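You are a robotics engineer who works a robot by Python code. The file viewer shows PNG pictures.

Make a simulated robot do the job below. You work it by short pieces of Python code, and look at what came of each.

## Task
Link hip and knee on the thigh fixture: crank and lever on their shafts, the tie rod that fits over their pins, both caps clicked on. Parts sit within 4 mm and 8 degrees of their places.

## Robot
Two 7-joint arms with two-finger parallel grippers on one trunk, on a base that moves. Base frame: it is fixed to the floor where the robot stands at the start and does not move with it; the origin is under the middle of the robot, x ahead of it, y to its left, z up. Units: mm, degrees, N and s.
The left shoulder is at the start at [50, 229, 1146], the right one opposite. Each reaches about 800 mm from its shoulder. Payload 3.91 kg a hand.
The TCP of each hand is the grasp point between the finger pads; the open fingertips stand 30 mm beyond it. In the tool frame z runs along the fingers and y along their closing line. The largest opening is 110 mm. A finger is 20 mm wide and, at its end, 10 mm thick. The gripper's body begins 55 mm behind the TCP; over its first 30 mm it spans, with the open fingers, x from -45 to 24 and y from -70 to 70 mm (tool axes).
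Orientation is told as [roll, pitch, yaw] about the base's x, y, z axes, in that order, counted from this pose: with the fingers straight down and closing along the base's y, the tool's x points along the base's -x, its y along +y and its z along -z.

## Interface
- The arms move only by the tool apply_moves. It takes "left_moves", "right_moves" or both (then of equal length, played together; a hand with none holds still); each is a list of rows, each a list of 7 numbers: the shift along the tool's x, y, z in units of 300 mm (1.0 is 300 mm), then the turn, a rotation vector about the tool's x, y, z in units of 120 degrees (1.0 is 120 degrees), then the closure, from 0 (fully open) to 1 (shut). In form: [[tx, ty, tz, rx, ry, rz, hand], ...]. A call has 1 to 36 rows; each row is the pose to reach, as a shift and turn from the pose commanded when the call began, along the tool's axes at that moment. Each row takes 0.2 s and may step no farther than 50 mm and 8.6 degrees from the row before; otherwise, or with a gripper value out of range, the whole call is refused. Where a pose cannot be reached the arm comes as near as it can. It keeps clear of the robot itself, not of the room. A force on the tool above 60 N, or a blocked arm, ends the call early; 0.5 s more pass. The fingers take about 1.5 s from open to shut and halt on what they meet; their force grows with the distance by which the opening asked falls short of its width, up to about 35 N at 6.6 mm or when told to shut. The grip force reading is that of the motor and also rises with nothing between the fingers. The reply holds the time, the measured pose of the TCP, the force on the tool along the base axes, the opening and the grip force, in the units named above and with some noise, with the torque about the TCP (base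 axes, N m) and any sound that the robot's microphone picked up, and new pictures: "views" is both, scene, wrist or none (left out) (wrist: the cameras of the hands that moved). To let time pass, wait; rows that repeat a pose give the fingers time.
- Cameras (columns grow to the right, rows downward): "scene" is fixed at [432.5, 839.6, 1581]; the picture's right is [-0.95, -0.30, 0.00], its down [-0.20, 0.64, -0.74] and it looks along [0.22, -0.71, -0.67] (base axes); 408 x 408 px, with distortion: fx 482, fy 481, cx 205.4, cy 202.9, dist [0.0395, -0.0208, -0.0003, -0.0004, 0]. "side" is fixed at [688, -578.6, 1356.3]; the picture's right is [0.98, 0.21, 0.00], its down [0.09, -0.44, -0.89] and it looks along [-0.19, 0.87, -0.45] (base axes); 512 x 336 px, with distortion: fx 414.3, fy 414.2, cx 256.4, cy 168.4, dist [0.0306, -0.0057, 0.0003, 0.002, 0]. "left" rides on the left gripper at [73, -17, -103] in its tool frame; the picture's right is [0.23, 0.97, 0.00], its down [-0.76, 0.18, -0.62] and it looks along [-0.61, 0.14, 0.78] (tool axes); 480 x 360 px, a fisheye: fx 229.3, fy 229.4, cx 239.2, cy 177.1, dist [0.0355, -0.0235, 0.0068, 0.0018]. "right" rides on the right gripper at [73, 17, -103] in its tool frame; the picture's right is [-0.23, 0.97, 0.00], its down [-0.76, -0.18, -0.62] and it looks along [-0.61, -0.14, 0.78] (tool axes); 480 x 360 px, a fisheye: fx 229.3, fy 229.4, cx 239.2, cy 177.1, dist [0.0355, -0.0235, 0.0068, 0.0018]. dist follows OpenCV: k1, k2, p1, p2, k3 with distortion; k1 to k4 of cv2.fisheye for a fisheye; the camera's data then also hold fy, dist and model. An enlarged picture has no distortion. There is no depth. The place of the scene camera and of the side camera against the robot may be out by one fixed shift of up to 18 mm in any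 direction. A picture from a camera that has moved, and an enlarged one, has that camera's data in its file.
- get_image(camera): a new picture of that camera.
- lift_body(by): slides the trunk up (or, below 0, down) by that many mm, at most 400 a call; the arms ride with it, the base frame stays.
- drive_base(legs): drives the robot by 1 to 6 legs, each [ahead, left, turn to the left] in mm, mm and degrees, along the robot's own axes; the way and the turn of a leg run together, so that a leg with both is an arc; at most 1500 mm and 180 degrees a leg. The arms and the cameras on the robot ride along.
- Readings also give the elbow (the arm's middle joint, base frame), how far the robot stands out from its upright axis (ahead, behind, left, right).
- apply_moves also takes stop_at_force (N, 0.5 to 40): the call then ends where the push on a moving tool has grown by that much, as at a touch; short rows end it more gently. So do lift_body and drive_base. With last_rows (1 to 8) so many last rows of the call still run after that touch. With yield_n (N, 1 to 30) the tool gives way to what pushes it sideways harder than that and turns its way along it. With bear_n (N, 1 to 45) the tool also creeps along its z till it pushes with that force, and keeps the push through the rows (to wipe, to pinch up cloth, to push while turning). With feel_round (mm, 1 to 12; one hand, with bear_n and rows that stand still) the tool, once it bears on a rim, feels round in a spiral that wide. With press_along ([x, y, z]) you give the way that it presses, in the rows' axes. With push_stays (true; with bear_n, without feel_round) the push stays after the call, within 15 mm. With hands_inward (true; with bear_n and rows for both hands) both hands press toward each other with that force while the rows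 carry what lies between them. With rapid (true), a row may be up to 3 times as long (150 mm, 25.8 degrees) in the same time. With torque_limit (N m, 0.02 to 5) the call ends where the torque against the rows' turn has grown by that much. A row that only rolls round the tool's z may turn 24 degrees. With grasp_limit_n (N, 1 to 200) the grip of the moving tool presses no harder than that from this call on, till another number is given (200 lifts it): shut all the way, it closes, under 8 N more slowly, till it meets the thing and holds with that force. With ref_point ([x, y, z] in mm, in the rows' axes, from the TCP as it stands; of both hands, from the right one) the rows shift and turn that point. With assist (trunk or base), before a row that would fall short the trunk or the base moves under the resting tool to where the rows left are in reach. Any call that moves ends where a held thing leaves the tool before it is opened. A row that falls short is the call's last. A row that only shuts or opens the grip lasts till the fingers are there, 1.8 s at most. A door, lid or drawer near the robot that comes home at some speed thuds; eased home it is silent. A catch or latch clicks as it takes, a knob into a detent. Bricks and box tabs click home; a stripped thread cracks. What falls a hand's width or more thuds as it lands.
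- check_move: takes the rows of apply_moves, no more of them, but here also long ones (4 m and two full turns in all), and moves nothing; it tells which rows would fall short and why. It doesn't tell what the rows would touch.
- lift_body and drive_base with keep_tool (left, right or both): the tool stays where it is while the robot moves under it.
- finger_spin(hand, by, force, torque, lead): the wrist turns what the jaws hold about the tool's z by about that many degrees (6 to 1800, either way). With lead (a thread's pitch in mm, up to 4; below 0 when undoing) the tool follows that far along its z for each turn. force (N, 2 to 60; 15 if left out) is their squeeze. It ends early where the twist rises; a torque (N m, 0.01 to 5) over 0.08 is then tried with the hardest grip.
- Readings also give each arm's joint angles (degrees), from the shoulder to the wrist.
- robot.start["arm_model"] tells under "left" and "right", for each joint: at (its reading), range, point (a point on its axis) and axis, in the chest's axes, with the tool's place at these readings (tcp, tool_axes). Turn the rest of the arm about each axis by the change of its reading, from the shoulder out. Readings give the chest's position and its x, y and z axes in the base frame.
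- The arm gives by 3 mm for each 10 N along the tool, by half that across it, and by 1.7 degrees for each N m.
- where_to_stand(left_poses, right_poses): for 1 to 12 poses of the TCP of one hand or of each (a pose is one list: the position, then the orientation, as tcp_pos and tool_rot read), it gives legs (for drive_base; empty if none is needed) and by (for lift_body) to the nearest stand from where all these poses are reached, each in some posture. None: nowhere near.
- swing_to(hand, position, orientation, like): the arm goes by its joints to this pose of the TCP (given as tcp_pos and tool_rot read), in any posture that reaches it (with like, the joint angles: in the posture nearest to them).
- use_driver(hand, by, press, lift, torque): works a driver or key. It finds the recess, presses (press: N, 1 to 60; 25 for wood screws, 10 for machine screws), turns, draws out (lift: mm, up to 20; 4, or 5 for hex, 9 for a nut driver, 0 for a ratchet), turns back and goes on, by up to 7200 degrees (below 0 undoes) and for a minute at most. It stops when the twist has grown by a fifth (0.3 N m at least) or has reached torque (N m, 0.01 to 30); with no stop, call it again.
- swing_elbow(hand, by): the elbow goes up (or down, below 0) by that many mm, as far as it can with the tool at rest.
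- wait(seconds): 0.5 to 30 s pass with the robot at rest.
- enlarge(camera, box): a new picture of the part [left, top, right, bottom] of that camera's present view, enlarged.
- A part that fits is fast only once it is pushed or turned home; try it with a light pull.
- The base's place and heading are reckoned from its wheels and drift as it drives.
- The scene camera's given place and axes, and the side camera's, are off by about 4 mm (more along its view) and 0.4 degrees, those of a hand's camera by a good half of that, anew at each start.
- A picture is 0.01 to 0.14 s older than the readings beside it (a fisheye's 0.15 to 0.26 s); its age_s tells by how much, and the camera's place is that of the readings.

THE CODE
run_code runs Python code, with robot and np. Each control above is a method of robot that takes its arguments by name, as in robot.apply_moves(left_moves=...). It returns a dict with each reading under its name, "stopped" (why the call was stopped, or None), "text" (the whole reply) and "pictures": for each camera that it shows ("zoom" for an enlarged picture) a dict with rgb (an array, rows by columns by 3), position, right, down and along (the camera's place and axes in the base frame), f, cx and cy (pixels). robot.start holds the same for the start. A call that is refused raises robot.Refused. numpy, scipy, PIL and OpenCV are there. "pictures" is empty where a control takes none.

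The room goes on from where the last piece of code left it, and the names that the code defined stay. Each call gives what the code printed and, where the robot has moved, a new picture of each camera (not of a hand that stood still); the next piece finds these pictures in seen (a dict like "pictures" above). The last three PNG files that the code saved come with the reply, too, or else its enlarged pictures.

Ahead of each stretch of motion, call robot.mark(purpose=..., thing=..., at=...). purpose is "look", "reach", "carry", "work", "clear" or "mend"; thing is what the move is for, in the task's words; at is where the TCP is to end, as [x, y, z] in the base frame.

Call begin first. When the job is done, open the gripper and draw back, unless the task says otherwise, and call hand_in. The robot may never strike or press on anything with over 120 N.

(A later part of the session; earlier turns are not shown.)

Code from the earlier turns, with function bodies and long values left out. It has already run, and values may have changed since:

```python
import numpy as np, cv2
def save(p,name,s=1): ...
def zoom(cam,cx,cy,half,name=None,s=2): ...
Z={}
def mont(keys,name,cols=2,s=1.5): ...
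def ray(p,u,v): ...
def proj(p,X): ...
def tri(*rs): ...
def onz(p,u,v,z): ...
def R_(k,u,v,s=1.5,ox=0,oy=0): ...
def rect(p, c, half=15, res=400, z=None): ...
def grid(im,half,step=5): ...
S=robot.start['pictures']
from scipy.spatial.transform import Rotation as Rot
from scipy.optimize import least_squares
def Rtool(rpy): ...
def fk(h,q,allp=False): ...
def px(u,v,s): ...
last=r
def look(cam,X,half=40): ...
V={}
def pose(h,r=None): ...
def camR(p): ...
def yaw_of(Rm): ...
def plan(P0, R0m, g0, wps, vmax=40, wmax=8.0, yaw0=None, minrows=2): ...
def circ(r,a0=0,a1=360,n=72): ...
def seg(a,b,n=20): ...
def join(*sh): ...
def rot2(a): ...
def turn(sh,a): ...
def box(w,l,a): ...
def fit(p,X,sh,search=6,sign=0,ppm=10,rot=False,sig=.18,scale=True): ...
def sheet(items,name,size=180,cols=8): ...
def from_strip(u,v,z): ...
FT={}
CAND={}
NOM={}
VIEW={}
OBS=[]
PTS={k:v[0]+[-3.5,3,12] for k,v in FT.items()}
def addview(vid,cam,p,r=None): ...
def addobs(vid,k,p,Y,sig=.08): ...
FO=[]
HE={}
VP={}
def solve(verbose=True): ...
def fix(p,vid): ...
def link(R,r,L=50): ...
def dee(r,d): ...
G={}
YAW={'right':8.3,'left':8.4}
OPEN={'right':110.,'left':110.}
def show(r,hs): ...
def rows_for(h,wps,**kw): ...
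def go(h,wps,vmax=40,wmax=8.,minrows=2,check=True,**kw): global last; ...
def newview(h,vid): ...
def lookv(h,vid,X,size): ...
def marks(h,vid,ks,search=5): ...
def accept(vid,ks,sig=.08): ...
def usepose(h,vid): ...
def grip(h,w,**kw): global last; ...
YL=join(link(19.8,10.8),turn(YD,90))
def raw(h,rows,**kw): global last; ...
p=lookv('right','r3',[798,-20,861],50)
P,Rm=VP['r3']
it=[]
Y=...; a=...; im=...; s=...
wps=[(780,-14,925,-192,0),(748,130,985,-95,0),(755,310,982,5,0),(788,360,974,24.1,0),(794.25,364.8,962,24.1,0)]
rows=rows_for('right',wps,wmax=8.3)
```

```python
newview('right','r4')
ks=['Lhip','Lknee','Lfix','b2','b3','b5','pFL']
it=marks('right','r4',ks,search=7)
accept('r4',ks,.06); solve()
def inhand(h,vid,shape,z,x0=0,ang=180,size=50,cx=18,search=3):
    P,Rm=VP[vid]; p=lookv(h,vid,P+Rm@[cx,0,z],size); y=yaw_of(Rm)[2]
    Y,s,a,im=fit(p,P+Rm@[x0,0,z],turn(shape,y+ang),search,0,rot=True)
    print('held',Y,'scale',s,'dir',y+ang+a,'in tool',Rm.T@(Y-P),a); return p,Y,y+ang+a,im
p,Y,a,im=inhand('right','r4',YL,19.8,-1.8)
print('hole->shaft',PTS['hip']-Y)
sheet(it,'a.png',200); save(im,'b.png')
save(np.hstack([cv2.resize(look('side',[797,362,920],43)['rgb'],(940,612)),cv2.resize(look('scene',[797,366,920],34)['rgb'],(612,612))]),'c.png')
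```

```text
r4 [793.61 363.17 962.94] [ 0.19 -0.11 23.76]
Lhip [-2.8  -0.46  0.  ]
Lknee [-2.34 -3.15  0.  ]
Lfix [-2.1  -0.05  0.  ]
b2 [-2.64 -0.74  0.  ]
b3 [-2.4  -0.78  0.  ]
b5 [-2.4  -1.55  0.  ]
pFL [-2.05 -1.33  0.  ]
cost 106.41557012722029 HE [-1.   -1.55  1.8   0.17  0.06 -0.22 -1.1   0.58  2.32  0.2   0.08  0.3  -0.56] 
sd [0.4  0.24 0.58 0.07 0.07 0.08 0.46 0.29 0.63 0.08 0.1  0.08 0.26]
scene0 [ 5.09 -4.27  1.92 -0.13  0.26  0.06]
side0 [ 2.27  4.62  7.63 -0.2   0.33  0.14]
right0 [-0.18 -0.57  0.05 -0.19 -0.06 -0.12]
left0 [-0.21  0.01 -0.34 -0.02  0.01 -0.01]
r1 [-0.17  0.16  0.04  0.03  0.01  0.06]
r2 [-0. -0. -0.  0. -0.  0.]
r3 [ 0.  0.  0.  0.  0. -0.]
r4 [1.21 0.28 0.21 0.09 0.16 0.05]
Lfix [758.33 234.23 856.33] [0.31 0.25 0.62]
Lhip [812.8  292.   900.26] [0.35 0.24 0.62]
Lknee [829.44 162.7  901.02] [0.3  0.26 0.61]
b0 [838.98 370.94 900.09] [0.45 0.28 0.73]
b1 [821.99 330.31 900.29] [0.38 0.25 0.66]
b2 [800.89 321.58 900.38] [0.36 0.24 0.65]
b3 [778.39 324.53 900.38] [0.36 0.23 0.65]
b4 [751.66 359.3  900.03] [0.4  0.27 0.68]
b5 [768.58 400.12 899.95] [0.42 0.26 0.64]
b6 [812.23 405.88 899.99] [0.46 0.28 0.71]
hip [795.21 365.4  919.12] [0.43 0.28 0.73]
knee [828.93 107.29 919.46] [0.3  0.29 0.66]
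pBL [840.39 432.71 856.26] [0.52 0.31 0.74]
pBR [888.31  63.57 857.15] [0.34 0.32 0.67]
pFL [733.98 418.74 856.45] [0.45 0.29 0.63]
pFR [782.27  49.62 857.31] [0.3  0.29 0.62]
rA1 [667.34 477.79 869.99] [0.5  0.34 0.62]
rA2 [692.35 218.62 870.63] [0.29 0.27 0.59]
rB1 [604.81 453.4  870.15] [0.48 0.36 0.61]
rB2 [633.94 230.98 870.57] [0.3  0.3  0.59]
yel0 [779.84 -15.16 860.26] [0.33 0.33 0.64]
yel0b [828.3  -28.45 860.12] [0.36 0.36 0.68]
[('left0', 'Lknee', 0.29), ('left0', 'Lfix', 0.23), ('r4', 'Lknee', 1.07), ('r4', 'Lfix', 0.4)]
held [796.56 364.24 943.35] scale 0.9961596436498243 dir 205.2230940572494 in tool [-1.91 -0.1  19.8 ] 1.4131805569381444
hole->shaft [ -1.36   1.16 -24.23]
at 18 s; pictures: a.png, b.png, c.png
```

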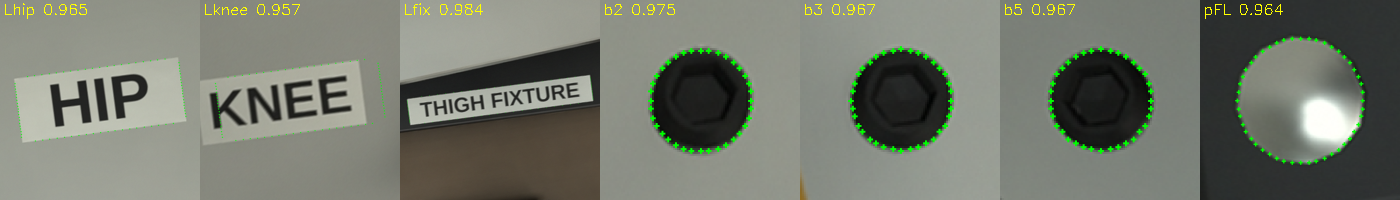

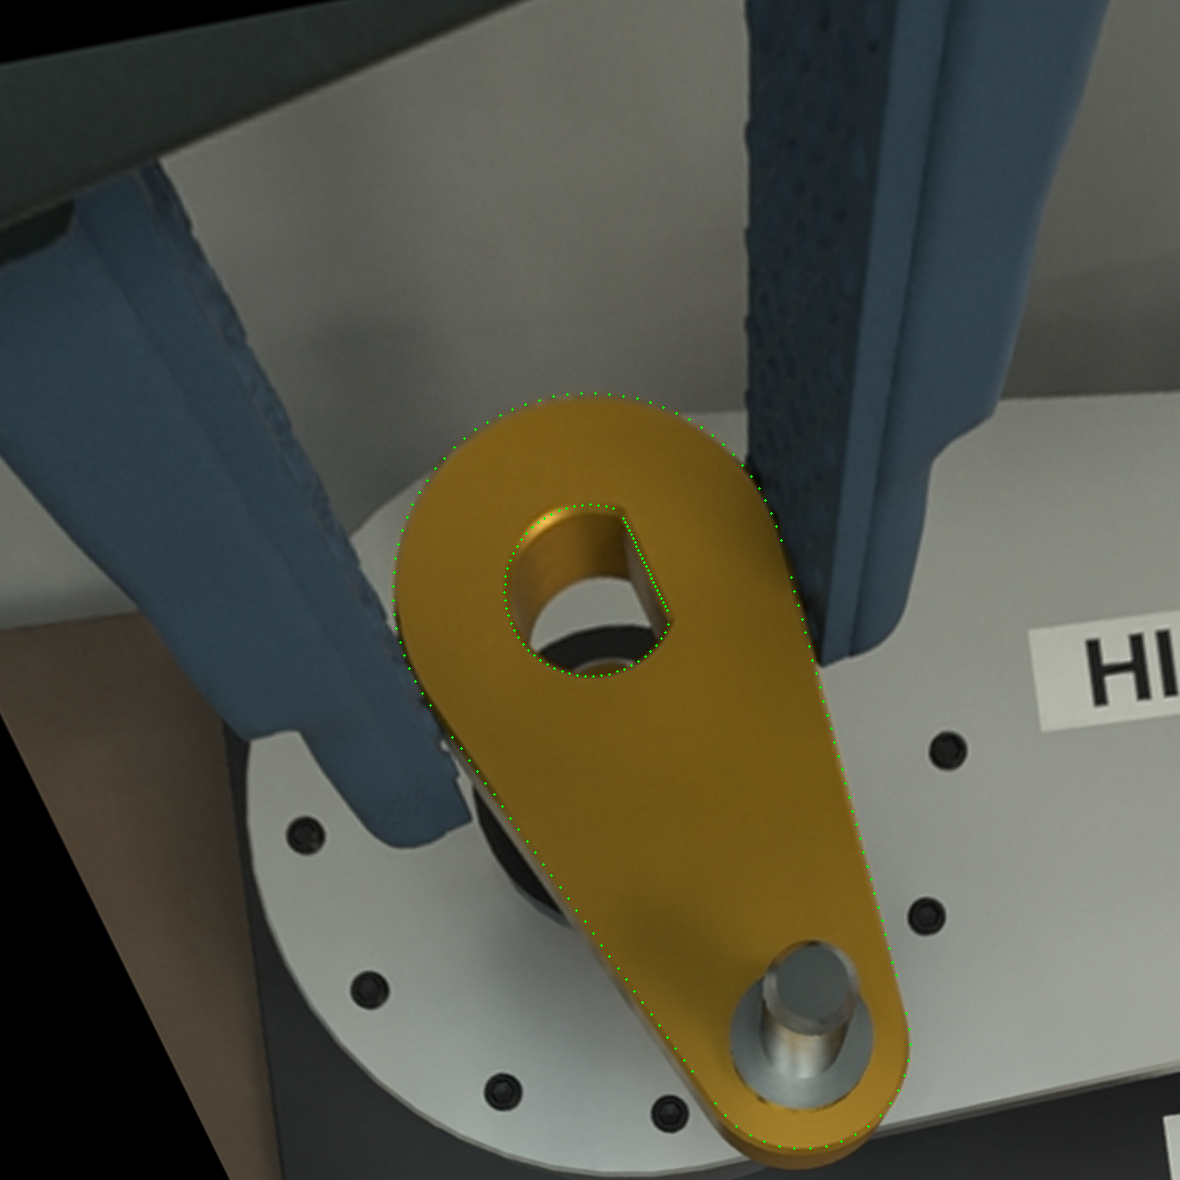

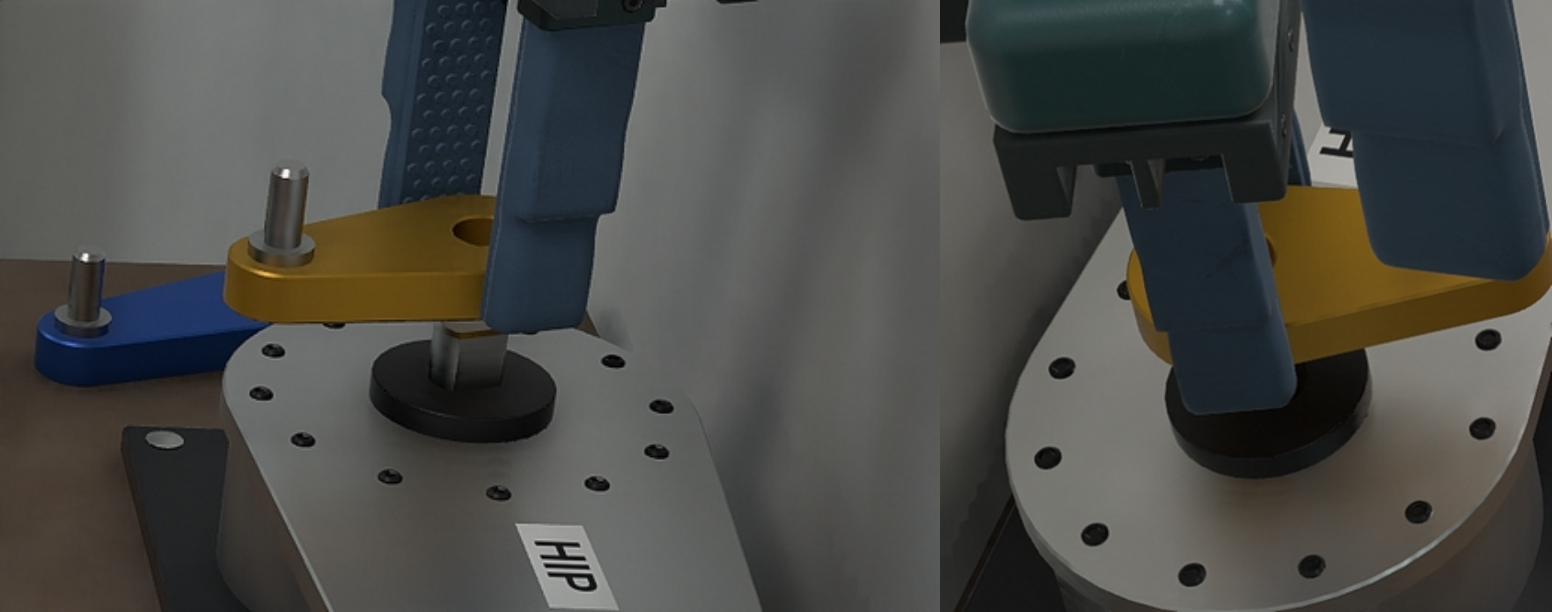

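```python
OBS[:]=[o for o in OBS if not(o[0]=='r4' and o[1]=='Lknee')]
for v in('r2','r3'): VIEW.pop(v)
LEVEL=[['pFL','pFR','pBR','pBL'],['Lhip','Lknee'],['rA1','rA2','rB1','rB2'],['b%d'%i for i in range(7)]]
def solve(verbose=True):
    ks=sorted({o[1] for o in OBS if sum(q[1]==o[1] for q in OBS)>1}); vs=list(VIEW)
    def unpack(x):
        he={h:(NOM[h][0]+x[6*i:6*i+3],Rot.from_rotvec(x[6*i+3:6*i+6],degrees=True).as_matrix()@NOM[h][1]) for i,h in enumerate(NOM)}
        vp={};cp={}
        for i,v in enumerate(vs):
            cam,P,Rm=VIEW[v]; y=x[13+6*i:19+6*i]; P=P+y[:3]; Rm=cv2.Rodrigues(np.radians(y[3:]))[0]@Rm; vp[v]=(P,Rm)
            cp[v]=(P+Rm@he[cam][0],Rm@he[cam][1]) if cam in NOM else (P,Rm)
        return he,vp,cp,dict(zip(ks,x[13+6*len(vs):].reshape(-1,3)))
    ob=[o for o in OBS if o[1] in ks]; Dd=np.array([o[2] for o in ob]); Sg=np.array([o[3] for o in ob])[:,None]
    def res(x):
        he,vp,cp,pt=unpack(x)
        out=[(np.cross(np.array([cp[v][1].T@(pt[k]-cp[v][0]) for v,k,_,_ in ob]),Dd)/Sg).ravel()]
        out.append((np.cross(np.array([he[h][1].T@(np.array([xx,sgn*(56.5+x[12]),30])-he[h][0]) for h,sgn,xx,d in FO]),np.array([f[3] for f in FO]))/.25).ravel())
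        out+= [x[0:3]/2,x[3:6]/.2,x[6:9]/2,x[9:12]/.2,x[12:13]/1.]
        for g in LEVEL: z=np.array([pt[k][2] for k in g]); out.append((z-z.mean())/.1)
        for i,v in enumerate(vs):
            y=x[13+6*i:19+6*i]; out+=[y[:3]/.8,y[3:]/.15] if VIEW[v][0] in NOM else [y[:3]/20,y[3:]/[.3,.3,1]]
        return np.concatenate(out)
    s=least_squares(res,np.r_[np.zeros(13+6*len(vs)),np.ravel([PTS[k] for k in ks])],loss='soft_l1',f_scale=2)
    he,vp,cp,pt=unpack(s.x); HE.update(he);VP.update(vp);PTS.update(pt); CP.update(cp)
    print('cost',round(s.cost,1),'HE',s.x[:13],vs[-1],s.x[7+6*len(vs):13+6*len(vs)])
    e=s.fun[:3*len(ob)].reshape(-1,3); print([(o[0],o[1],round(float(np.linalg.norm(a)*o[3]),2)) for o,a in zip(ob,e) if np.linalg.norm(a)>2.5])
    if verbose:
        for i,v in enumerate(vs): print(v,s.x[13+6*i:19+6*i])
        for i,k in enumerate(ks): print(k,pt[k])
solve()
p,Y,a,im=inhand('right','r4',YL,19.8,-1.8)
print('hole->shaft',PTS['hip']-Y)
# pin top from hand and side cameras
pin=Y+np.r_[rot2(a)@[50,0],21]
p1=lookv('right','r4',pin,15); p2=fix(look('side',pin-[0,0,9],43),'side0')
Y1,s1,_,i1=fit(p1,pin,circ(3.0),3); Y2,s2,_,i2=fit(p2,pin-[0,0,18],circ(7.0),3); Y3,s3,_,i3=fit(p1,pin-[0,0,18],circ(7.0),3)
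print(pin,Y1,s1,Y2,s2,Y3,s3)
def rr(p,Y): d=Y-p['position']; return p['position'],d/np.linalg.norm(d)
print(tri(rr(p2,Y2),rr(p1,Y3)))
sheet([('1',i1),('2',i2),('3',i3)],'a.png',300)
```

```text
cost 17.2 HE [ 0.15 -0.94  0.73  0.27 -0.09 -0.15 -0.15  0.03  0.95  0.09 -0.    0.25  0.05] r4 [ 1.31  0.75  1.05 -0.1   0.02 -0.  ]
[]
scene0 [ 3.58 -5.63  3.63 -0.03  0.16  0.07]
side0 [ 1.97  2.67  7.65 -0.08  0.3   0.15]
right0 [-0.33 -1.19 -0.09 -0.03 -0.02 -0.07]
left0 [-0.2   0.08 -0.5  -0.08 -0.01 -0.05]
r1 [-0.52  0.2  -0.34  0.06  0.1   0.21]
r4 [ 1.31  0.75  1.05 -0.1   0.02 -0.  ]
Lfix [758.03 234.21 857.82]
Lhip [812.62 291.85 901.81]
Lknee [829.5  162.75 901.82]
b0 [838.58 371.02 901.9 ]
b1 [821.71 330.3  901.9 ]
b2 [800.63 321.59 901.92]
b3 [778.07 324.6  901.87]
b4 [751.22 359.46 901.87]
b5 [768.11 400.28 901.91]
b6 [811.79 405.96 901.89]
hip [794.76 365.49 920.91]
knee [828.75 107.14 920.52]
pBL [840.1  432.8  858.09]
pBR [888.37  63.36 858.07]
pFL [733.77 418.83 858.08]
pFR [782.22  49.46 858.08]
rA1 [667.07 477.82 871.66]
rA2 [692.15 218.64 871.71]
rB1 [604.55 453.43 871.68]
rB2 [633.7  231.04 871.66]
yel0 [779.83 -15.42 860.84]
yel0b [828.37 -28.74 860.75]
held [796.37 364.28 944.19] scale 0.9987948823542999 dir 204.6004870364168 in tool [-1.46 -0.29 19.8 ] 0.847667684215569
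hole->shaft [ -1.62   1.2  -23.28]
[750.91 343.47 965.19] [751.18 343.85 965.19] 1.0778302577234156 [750.45 343.41 947.19] 1.0050072812545352 [750.45 343.73 947.19] 1.027378343645796
(array([750.48, 343.72, 947.05]), [0.00457177644954092, 0.004571776449604805])
at 18 s; pictures: a.png
```

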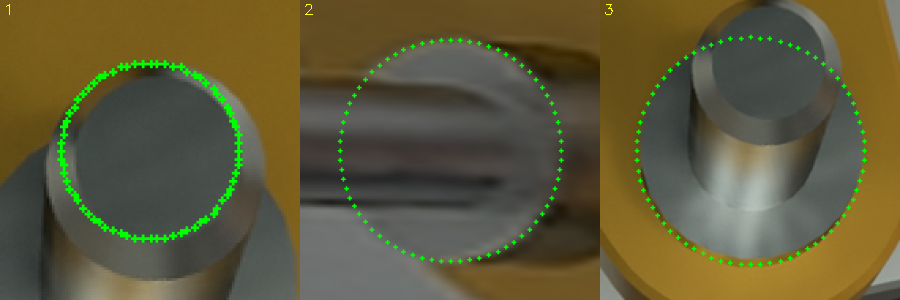

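```python
def rel(h,steps,**kw):
    # steps: base-axis shifts from the present command (dx,dy,dz,dyaw,opening)
    P,Rm=pose(h); y=yaw_of(Rm)[2]; Rm=Rtool([0,0,y])
    r=raw(h,[[*(Rm.T@np.array(s[:3],float)),0,0,-s[3],s[4]] for s in steps],**kw); YAW[h]+=steps[-1][3]; return r
def locate(h,vid,ks,search=4,name=None):
    newview(h,vid); _,P0,R0m=VIEW.pop(vid); it=[];ob=[]
    for k in ks:
        _,sh,sg=FT[k]; p=lookv(h,vid,PTS[k],np.abs(sh[0]).max()+8)
        Y,s,_,im=fit(p,PTS[k],sh,search+(4 if k[0]=='L' else 0),sg); it.append(('%s %.3f'%(k,s),im))
        d=CP[vid][1].T@(Y-CP[vid][0]); ob.append((PTS[k],d/np.linalg.norm(d)))
    def up(y):
        P=P0+y[:3]; Rm=cv2.Rodrigues(np.radians(y[3:]))[0]@R0m; return (P,Rm),(P+Rm@HE[h][0],Rm@HE[h][1])
    def res(y):
        c=up(y)[1]; return np.concatenate([np.cross(c[1].T@(X-c[0]),d)/.07 for X,d in ob]+[y[:3]/1.5,y[3:]/.15])
    s=least_squares(res,np.zeros(6),loss='soft_l1'); VP[vid],CP[vid]=up(s.x)
    print('located',VP[vid][0],yaw_of(VP[vid][1]),'corr',s.x,'res',np.linalg.norm(s.fun[:-6].reshape(-1,3),axis=1)*.07)
    if name: sheet(it,name,160)
    return it
def collar(h,vid,X,search=3):
    p1=lookv(h,vid,X,15); Y3,s3,_,i3=fit(p1,X,circ(7.1),search); return Y3,s3,i3
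r=rel('right',[(-.7,.6,-3,.5,0),(-1.3,1.1,-6.5,1,0),(-1.3,1.1,-8,1,0)])
it=locate('right','r5',['Lhip','Lfix','b2','b3','b5','pFL'])
p,Y,a,im=inhand('right','r5',YL,19.8,-1.5)
C,s,i3=collar('right','r5',Y+np.r_[rot2(a)@[50,0],3]); print('collar',C,s,np.degrees(np.arctan2(*(C-Y)[1::-1]))%360)
print('hole->shaft',PTS['hip']-Y)
sheet(it+[('c',i3)],'a.png',160); save(im,'b.png',.7)
```

```text
t 18.8 stopped: None
right [793.6, 364.7, 955.1] [-0.2, -0.1, 25.1] F [-0.4, -0.1, -1.0] T [0.03, 0.01, 0.01] w 39.3 34.6 q [94.6, -9.4, -97.3, 61.4, -82.3, 85.2, -126.6] elb [709.5, 72.9, 1168.2]
["right joints allow a turn about the tool's z of: [300.0, -40.0]", 'chest position: [341.2, 182.1, 1145.9]']
r5 [792.36 364.44 955.29] [-0.22 -0.13 25.07]
located [793.   365.54 953.56] [-0.25 -0.09 25.03] corr [ 0.64  1.09 -1.73 -0.05  0.02 -0.04] res [0.03 0.02 0.03 0.02 0.02 0.03]
held [794.39 365.81 933.76] scale 1.00022928636149 dir 205.91881475411793 in tool [-1.35 -0.26 19.8 ] 0.885940158054739
collar [749.01 344.27 936.76] 1.0154002547974692 205.38709139688007
hole->shaft [  0.36  -0.32 -12.85]
at 19 s; pictures: scene, right, side, a.png, b.png
```

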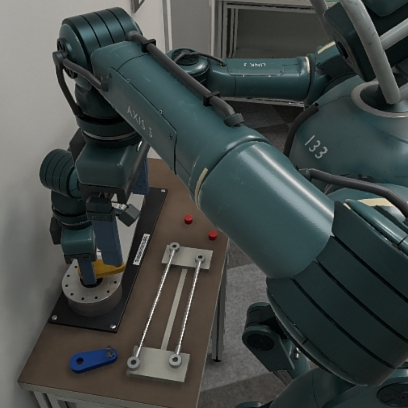

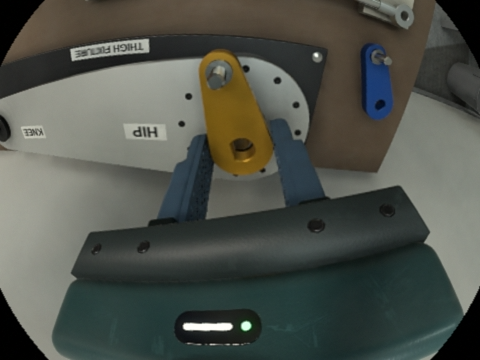

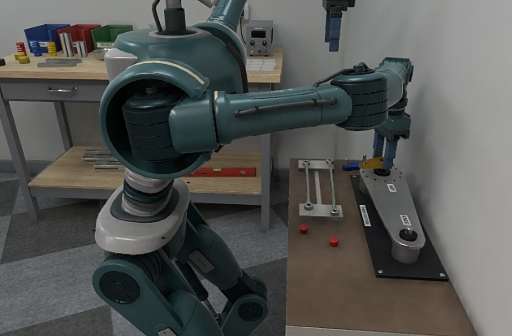

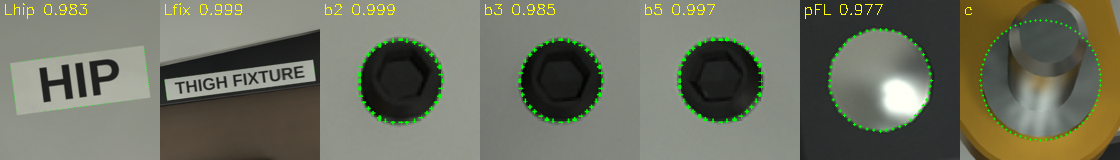

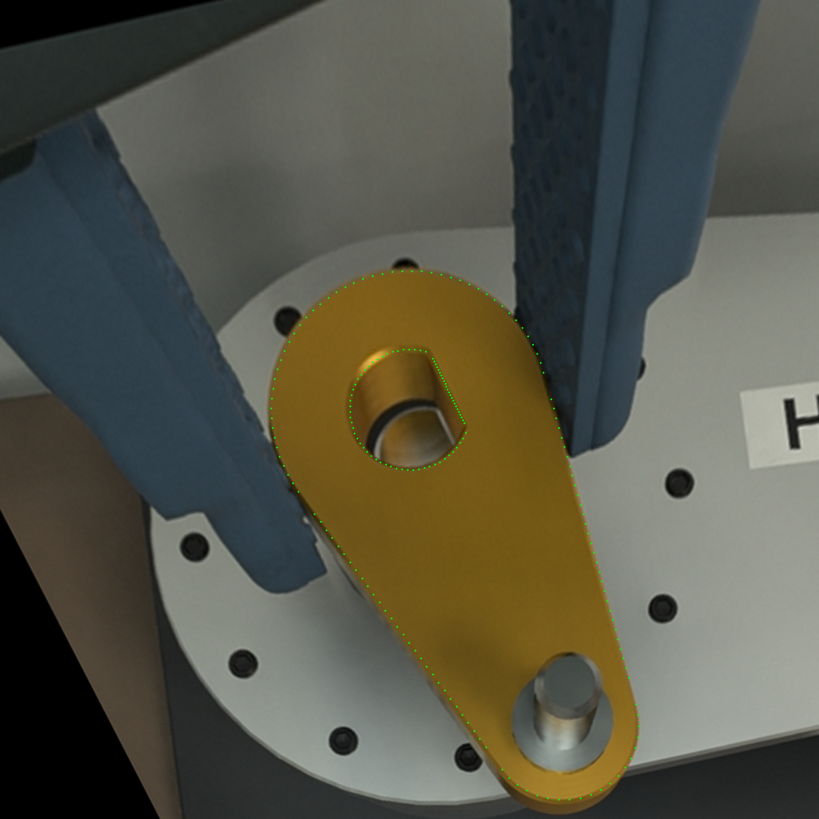

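```python
robot.mark(purpose='work',thing='crank',at=[793.4,365.2,939.5])
r=rel('right',[(.3,-.25,-d,0,0) for d in (2,4.5,7.5,10.5,13,15,17,19,21)],stop_at_force=14)
it=locate('right','r6',['Lhip','Lfix','b2','b3','b5','pFL'])
p,Y,a,im=inhand('right','r6',YL,19.8,-1.5)
print('hole->shaft',PTS['hip']-Y)
save(im,'b.png',.7); save(look('side',[790,362,910],43),'c.png',2)
```

```text
t 21.4 stopped: stopped in row 9 (right hand): the force on the tool changed by as much as was asked; the commanded pose now lies on the row's line, as far along as the tool got
right [793.1, 365.1, 939.6] [-0.3, -0.1, 25.1] F [0.7, -2.8, 1.5] T [-0.01, -0.08, 0.01] w 39.3 34.9 q [93.2, -9.6, -98.3, 61.0, -83.2, 84.0, -126.7] elb [710.5, 77.5, 1159.4]
["right joints allow a turn about the tool's z of: [300.0, -40.0]", 'chest position: [341.1, 181.8, 1145.8]', "stopped in row 9 (right hand): the force on the tool changed by as much as was asked; the commanded pose now lies on the row's line, as far along as the tool got"]
r6 [792.92 364.53 939.77] [-0.25 -0.12 25.09]
located [793.76 364.96 938.24] [-0.28 -0.15 25.06] corr [ 0.84  0.43 -1.53 -0.01 -0.04 -0.04] res [0.01 0.01 0.03 0.03 0.04 0.03]
held [795.39 365.14 918.45] scale 1.0025449113878635 dir 204.81169440129798 in tool [-1.5  -0.43 19.8 ] -0.24385645430238165
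hole->shaft [-0.63  0.35  2.47]
at 21 s; pictures: scene, right, side, b.png, c.png
```

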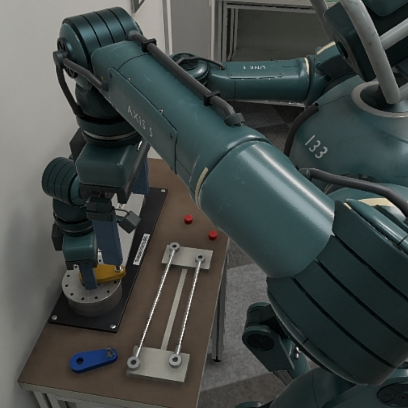

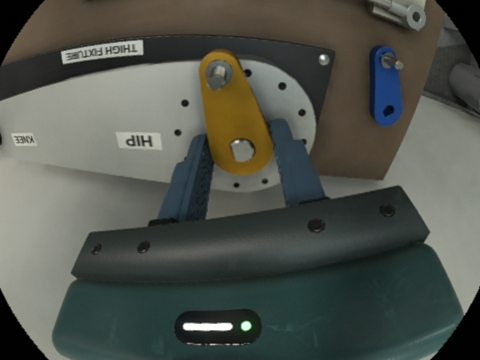

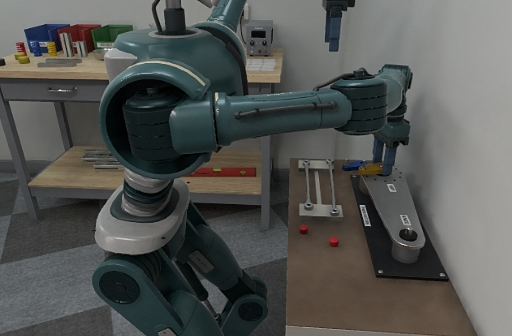

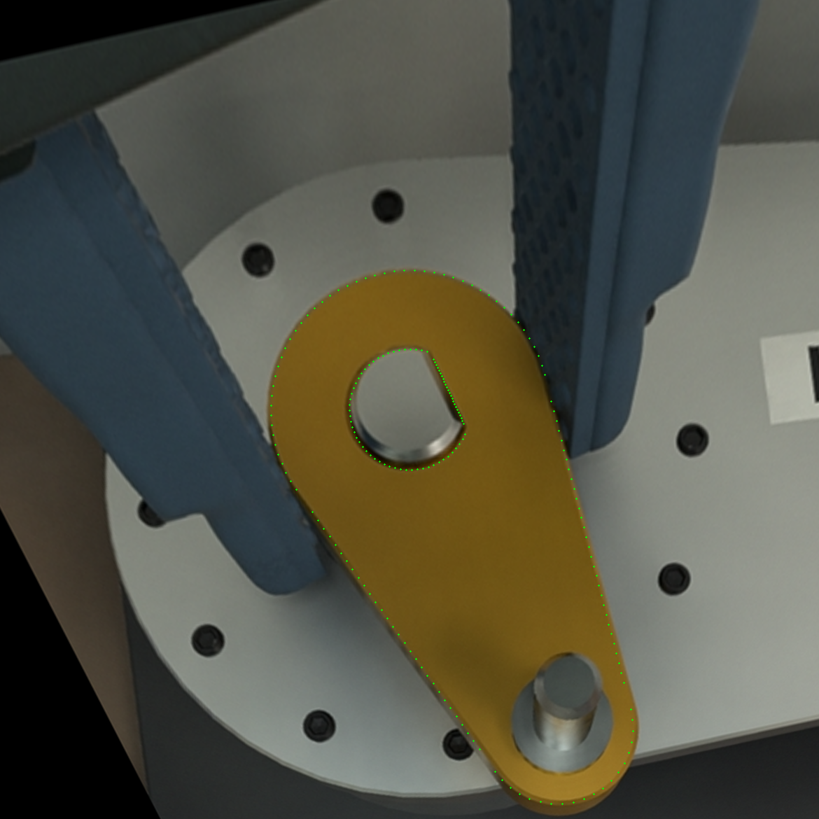

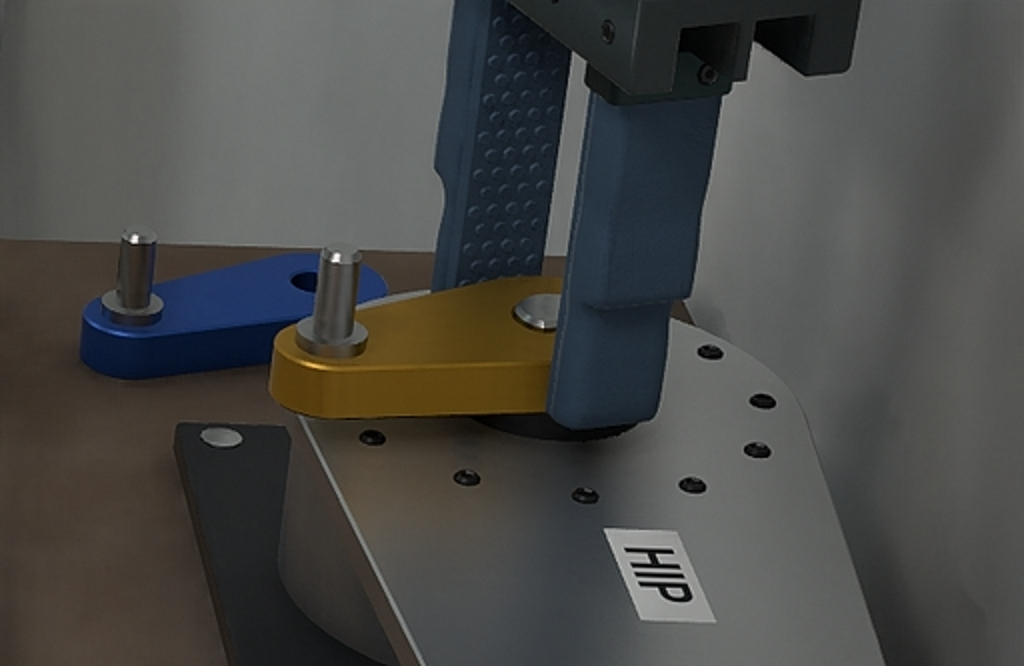

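```python
BD=dee(6.55,4.6); BL=join(link(15.85,10.8),turn(BD,200))
it=[];rs=[]
for vid,pp in(('left0',G['left','blue']),('scene0',G['scene','blue']),('r6',lookv('right','r6',[738,485,861],50))):
    pp=fix(pp,vid); Y,s,a,im=fit(pp,np.array([755.5,497,861.3]),turn(BL,211.6),4,0,rot=True); print(vid,Y,s,a+211.6); it.append((vid,im)); rs.append(rr(pp,Y))
    Y2,s,a,im=fit(pp,Y,turn(BD,51.6),1,0,rot=True); print('  D',Y2,s,a+51.6)
B0,e=tri(*rs); print(B0,e); sheet(it,'a.png',450)
def both(L,R,pre=None,**kw):
    # L,R: (waypoints, vmax); played together, stretched to one length
    global last
    n=max(len(rows_for(h,w[0],vmax=w[1])) for h,w in(('left',L),('right',R)))
    rw={h:rows_for(h,w[0],vmax=w[1],minrows=n) for h,w in(('left',L),('right',R))}
    t=robot.check_move(left_moves=rw['left'],right_moves=rw['right'])['text']
    if pre or 'every row' not in t: print(n,t); return
    r=robot.apply_moves(left_moves=rw['left'],right_moves=rw['right'],**kw); last={**last,**r}
    for h,w in(('left',L),('right',R)): YAW[h]=w[0][-1][3]; OPEN[h]=w[0][-1][4]
    show(last,['left','right']); return r
Lw=([(700,500,1090,22,75),(B0[0],B0[1],915,31.6,52)],35)
Rw=([(792,364,975,25,56),(735,220,1020,10,50),(665,10,1040,-20,45)],40)
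both(Lw,Rw,pre=True)
```

```text
left0 [755.11 497.19 861.3 ] 0.9994335768025051 211.60555823888131
  D [755.14 497.19 861.3 ] 0.9515323238981308 51.84591594277256
scene0 [754.92 497.28 861.3 ] 1.00032298813366 211.7419715805271
  D [755.08 497.3  861.3 ] 0.9444519766636255 52.0414096701875
r6 [755.03 496.68 861.3 ] 1.0021540115653707 212.1979770231193
  D [755.12 496.67 861.3 ] 0.9348490493158651 51.522751218871704
[755.16 497.13 860.87] [0.15389542497739228, 0.07656674463802883, 0.08637530310709642]
13 every row is in reach
at 21 s; pictures: scene, side, a.png
```

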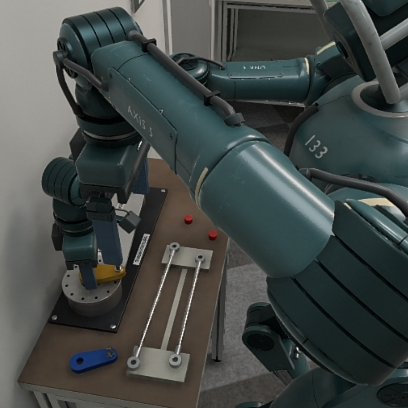

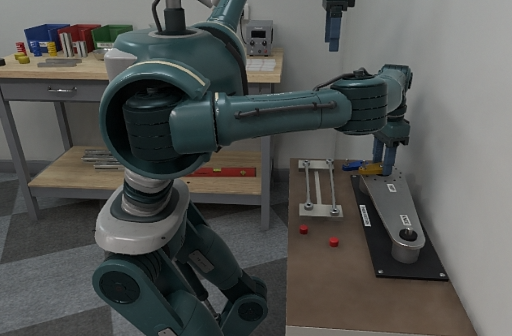

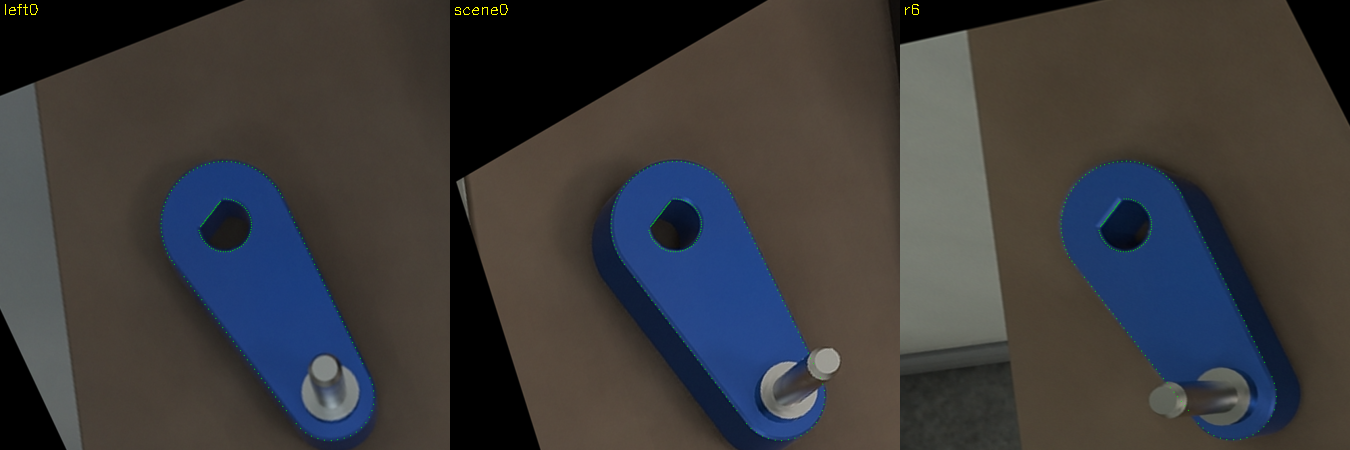

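```python
robot.mark(purpose='clear',thing='crank',at=[665,10,1040])
r=grip('right',56)
robot.mark(purpose='reach',thing='lever',at=[755.1,497.2,881.5])
last['right_tool_rot']=[-0.2,-0.12,25.08]
Lw=([(700,500,1090,22,75),(755.1,497.2,912,31.7,52)],28)
Rw=([(791,364,978,25,56),(735,220,1020,10,50),(665,10,1040,-20,45)],34)
r=both(Lw,Rw)
it=locate('left','l1',['pFL','rA1','rB1','b5','b6','b4'],name='a.png')
p=lookv('left','l1',[738,485,861],50)
Y,s,a,im=fit(p,B0,turn(BL,211.7),3,0,rot=True); print(Y,s,a+211.7); save(im,'b.png',.6)
```

```text
t 22.0 stopped: None
right [791.6, 363.7, 937.5] [-0.3, -0.1, 25.1] F [-0.5, 0.3, 0.1] T [-0.01, -0.03, 0.03] w 56.3 0.0 q [93.1, -9.7, -98.4, 61.2, -83.2, 83.9, -126.4] elb [710.5, 77.5, 1159.4]
["right joints allow a turn about the tool's z of: [300.0, -40.0]", 'chest position: [341.2, 182.1, 1145.9]']
t 25.5 stopped: None
left [755.9, 497.5, 911.5] [0.0, 0.3, 31.4] F [-0.1, 0.1, 0.2] T [-0.01, -0.01, 0.02] w 54.0 0.1 q [-56.3, 141.8, 33.7, 103.2, 112.9, -54.2, 67.2] elb [549.0, 626.9, 1271.6]
right [665.5, 10.2, 1041.8] [0.0, 0.0, -19.9] F [0.6, -0.2, -0.2] T [-0.03, 0.02, 0.01] w 46.6 0.0 q [109.8, 63.9, -90.8, 137.0, -71.5, 95.2, -78.0] elb [608.8, -282.4, 1196.8]
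["left joints allow a turn about the tool's z of: [240.0, -100.0]", "right joints allow a turn about the tool's z of: [250.0, -90.0]", 'chest position: [341.5, 182.8, 1146.4]']
l1 [756.2  497.44 911.71] [ 0.06  0.32 31.39]
located [757.32 499.6  910.4 ] [-0.35  0.61 31.18] corr [ 1.11  2.15 -1.3  -0.5   0.03 -0.21] res [0.09 0.42 2.63 0.07 0.05 0.12]
[755.32 496.85 860.87] 0.9882983836617792 211.56148790853862
at 25 s; pictures: scene, right, left, side, a.png, b.png
```

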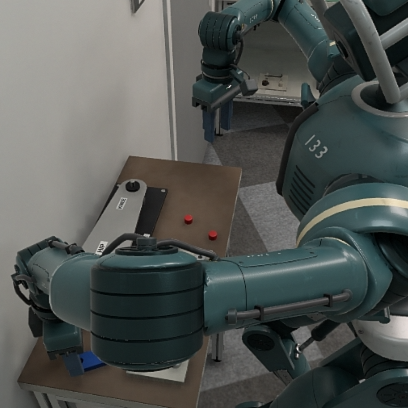

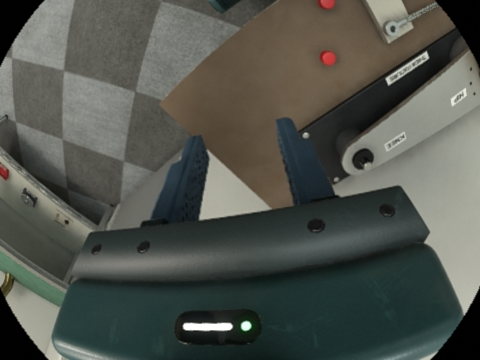

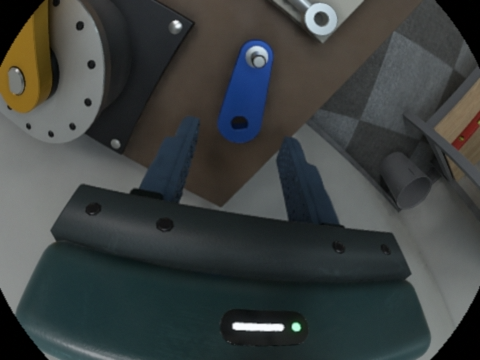

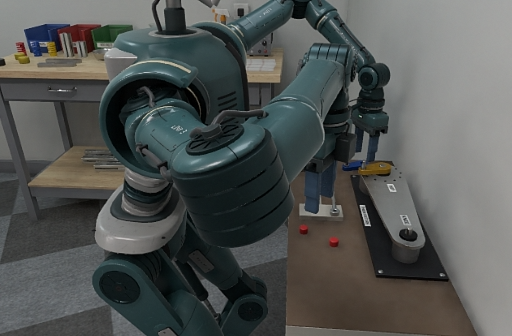

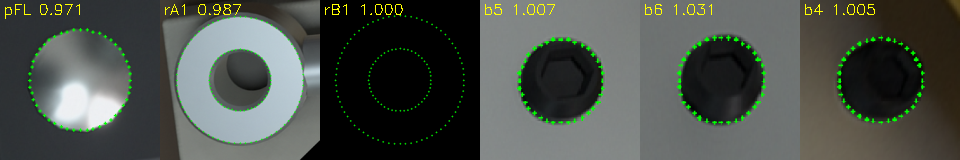

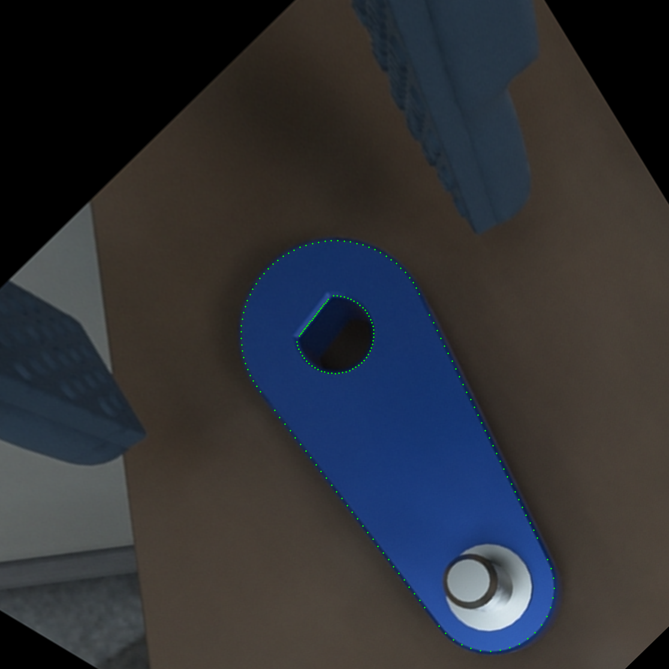

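```python
newview('left','l1')
ks=['pFL','pBL','rA1','b5','b6','b4','b0']
it=marks('left','l1',ks,search=5); accept('l1',ks[:3],.08); accept('l1',ks[3:],.15)
p=lookv('left','l1',[738,485,861],50)
for vid,pp in(('left0',G['left','blue']),('scene0',G['scene','blue']),('l1',p)):
    pp=fix(pp,vid); Y,s,a,im=fit(pp,B0,turn(BL,211.7),4,0,rot=True); print(vid,Y,s,a+211.7); addobs(vid,'blue0',pp,Y,.15)
solve(False); sheet(it,'a.png',160)
P,Rm=VP['l1']; print(P,yaw_of(Rm),PTS['blue0'],Rm.T@(PTS['blue0']-P))
```

```text
l1 [756.2  497.44 911.71] [ 0.06  0.32 31.39]
pFL [-0.62 -1.82  0.  ]
pBL [-0.04 -1.81  0.  ]
rA1 [-0.92 -1.71  0.  ]
b5 [-0.57 -2.17  0.  ]
b6 [-0.21 -2.09  0.  ]
b4 [-0.7  -2.14  0.  ]
b0 [-0.07 -2.4   0.  ]
left0 [755.28 497.24 860.87] 1.0004217104580417 211.589918533995
scene0 [755.11 497.08 860.87] 1.0009237470059793 211.73653960740944
l1 [754.68 495.56 860.87] 0.9970853905346437 211.8182340852018
cost 20.6 HE [ 0.01 -1.    0.98  0.27 -0.09 -0.16 -0.56  0.08  1.23  0.09  0.08  0.24 -0.08] l1 [ 0.47  1.12 -0.27 -0.06  0.09  0.01]
[]
[756.68 498.56 911.44] [ 0.05  0.42 31.39] [754.87 496.49 861.24] [ 2.25 -0.87 50.22]
at 25 s; pictures: a.png
```

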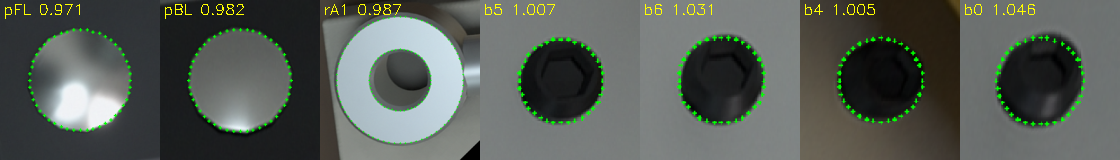

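```python
r=raw('left',[[.8,-.3,6,0,-.1,-.1,50],[2,-.8,16,0,-.2,-.2,48],[2.3,-.87,25,0,-.25,-.3,46],[2.3,-.87,29.7,0,-.25,-.3,46]])
it=locate('left','l2',['pFL','pBL','b5','b6'],name='a.png')
P,Rm=VP['l2']; p=lookv('left','l2',[738,485,861],50)
Y,s,a,im=fit(p,PTS['blue0'],turn(BL,211.7),3,0,rot=True); print(Y,s,a+211.7,Rm.T@(Y-P)); save(im,'b.png',.6)
```

```text
t 26.5 stopped: None
left [754.9, 497.6, 883.1] [-0.2, -0.1, 31.8] F [-0.1, 0.0, 0.1] T [-0.01, 0.01, -0.01] w 47.6 0.0 q [-59.7, 142.9, 32.4, 103.0, 110.0, -49.9, 69.8] elb [556.3, 622.7, 1258.3]
["left joints allow a turn about the tool's z of: [240.0, -100.0]", 'chest position: [341.4, 182.8, 1146.4]']
l2 [754.18 497.36 882.43] [-0.12 -0.08 31.86]
located [755.19 497.14 884.61] [-0.12 -0.12 31.82] corr [ 1.02 -0.22  2.18  0.02 -0.04 -0.05] res [0.01 0.02 0.04 0.04]
[754.87 496.54 861.24] 0.990963567364497 211.84290076022504 [ 0.64 -0.29 23.37]
at 27 s; pictures: scene, left, side, a.png, b.png
```

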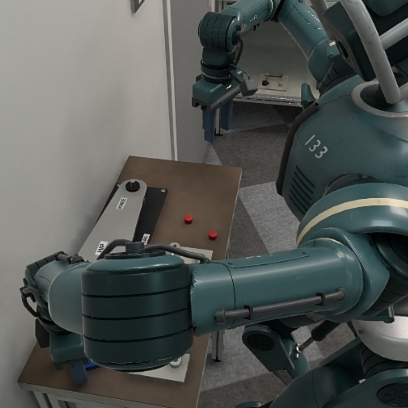

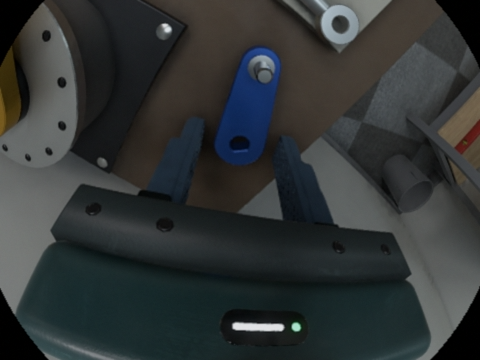

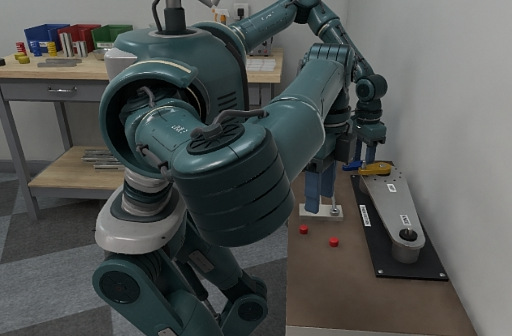

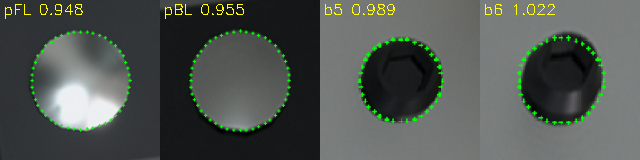

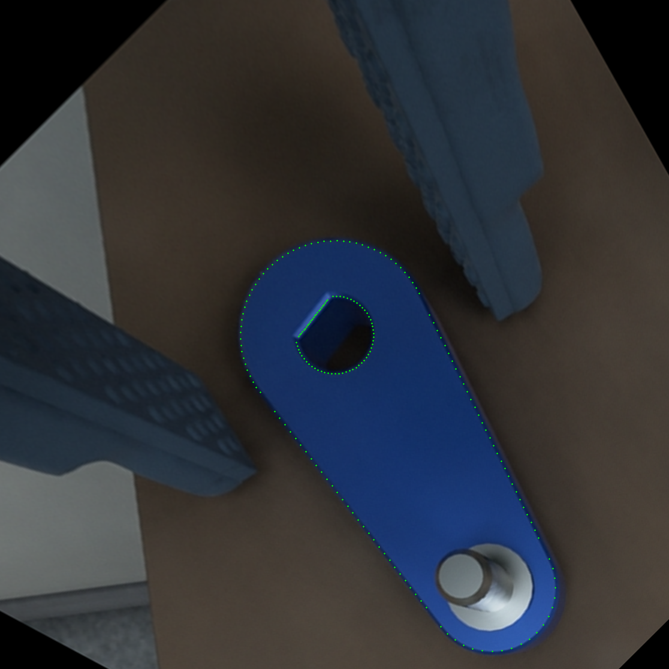

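```python
it=locate('left','l2',['pFL','pBL','b5','b6','rA1'])
P,Rm=VP['l2']; d=Rm.T@(PTS['blue0']-P); print(d)
dz=float(np.clip(d[2]-20.8,0,2.6))
r=raw('left',[[.5,d[1],dz,0,0,0,41],[.5,d[1],dz,0,0,0,0]])
it=locate('left','l3',['pFL','pBL','b5','b6','rA1'])
P,Rm=VP['l3']
p,Y,a,im=inhand('left','l3',BL,P[2]-861.2,0); save(im,'b.png',.6)
```

```text
l2 [754.18 497.36 882.43] [-0.12 -0.08 31.86]
located [755.19 497.12 884.54] [-0.14 -0.14 31.83] corr [ 1.02 -0.24  2.11  0.01 -0.06 -0.03] res [0.04 0.02 0.04 0.04 0.01]
[ 0.67 -0.3  23.3 ]
t 27.2 stopped: None
left [754.3, 495.7, 879.9] [-0.2, -0.1, 31.8] F [0.1, 0.2, 2.1] T [0.05, 0.04, -0.01] w 31.2 35.2 q [-59.9, 143.1, 32.3, 103.2, 109.7, -49.5, 70.2] elb [561.1, 625.8, 1261.3]
["left joints allow a turn about the tool's z of: [240.0, -100.0]", 'chest position: [341.3, 182.6, 1146.4]']
l3 [753.99 495.24 880.08] [-0.12 -0.16 31.81]
located [754.52 496.32 879.08] [-0.17 -0.21 31.88] corr [ 0.53  1.08 -1.   -0.02 -0.08  0.07] res [0.03 0.02 0.03 0.02 0.01]
held [755.   496.29 861.2 ] scale 0.9902524486321074 dir 211.67287754967862 in tool [-0.32 -0.22 17.88] -0.2057918222654555
at 27 s; pictures: scene, left, side, b.png
```

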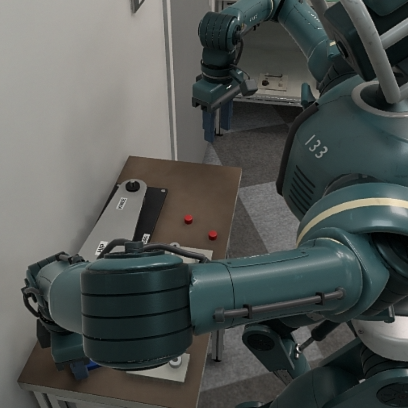

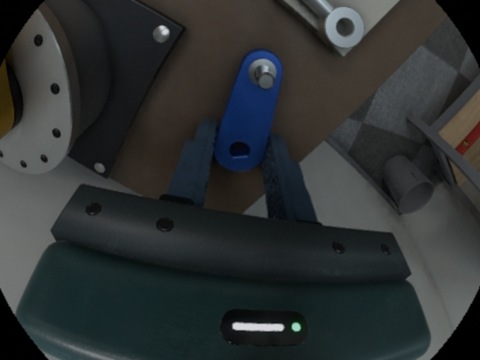

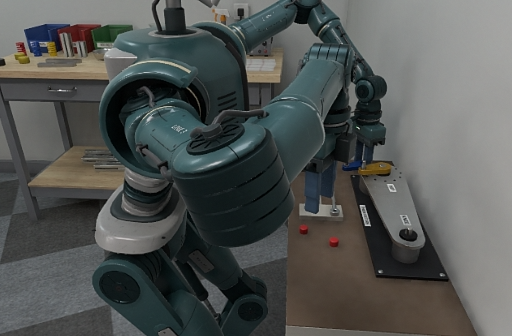

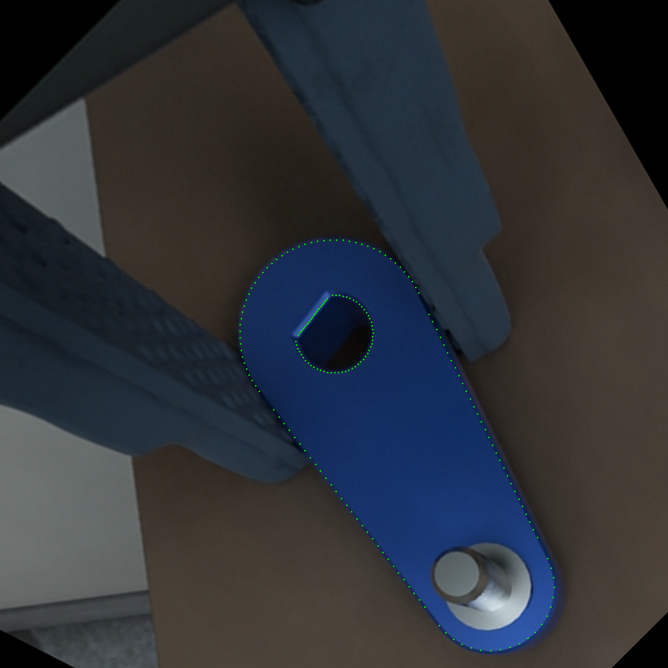

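```python
sd=fix(S['side'],'side0'); P,Rm=VP['r1']
for uv in[(468,219),(458,203),(449,229)]:
    o,d=ray(sd,*uv); o=Rm.T@(o-P); d=Rm.T@d
    print([o+d*(y-o[1])/d[1] for y in(2,32)])
print(PTS['knee'],PTS['hip'])
last['left_tcp_pos']=[754.3,496.3,879.8]; last['left_tool_rot']=[-0.15,-0.13,31.83]
K=PTS['knee']
wps=[(755,494,935,31,0),(775,420,985,28,0),(820,170,985,25.7,0),(K[0]-.6,K[1]+2,970,25.7,0),(K[0]-.4,K[1],959,25.7,0)]
rows=rows_for('left',wps,vmax=36); print(len(rows),robot.check_move(left_moves=rows)['text'])
```

```text
[array([  99.18,    2.  , -106.14]), array([  97.44,   32.  , -123.38])]
[array([  82.63,    2.  , -127.27]), array([  81.77,   32.  , -143.39])]
[array([ 79.51,   2.  , -83.03]), array([  78.82,   32.  , -101.51])]
[828.47 107.09 920.71] [794.44 365.06 921.12]
16 left hand would fall short: row 7, 8, 9, 10, 11, 12, 13, 14, 15, 16 (row 7: joint 1, 2 at its end (1 is at the shoulder); short by 27.0 mm and 0.0 degrees; another posture of the arm reaches the last pose; with assist the robot looks for a place from which the rows are in reach)
at 27 s; pictures: scene, side
```

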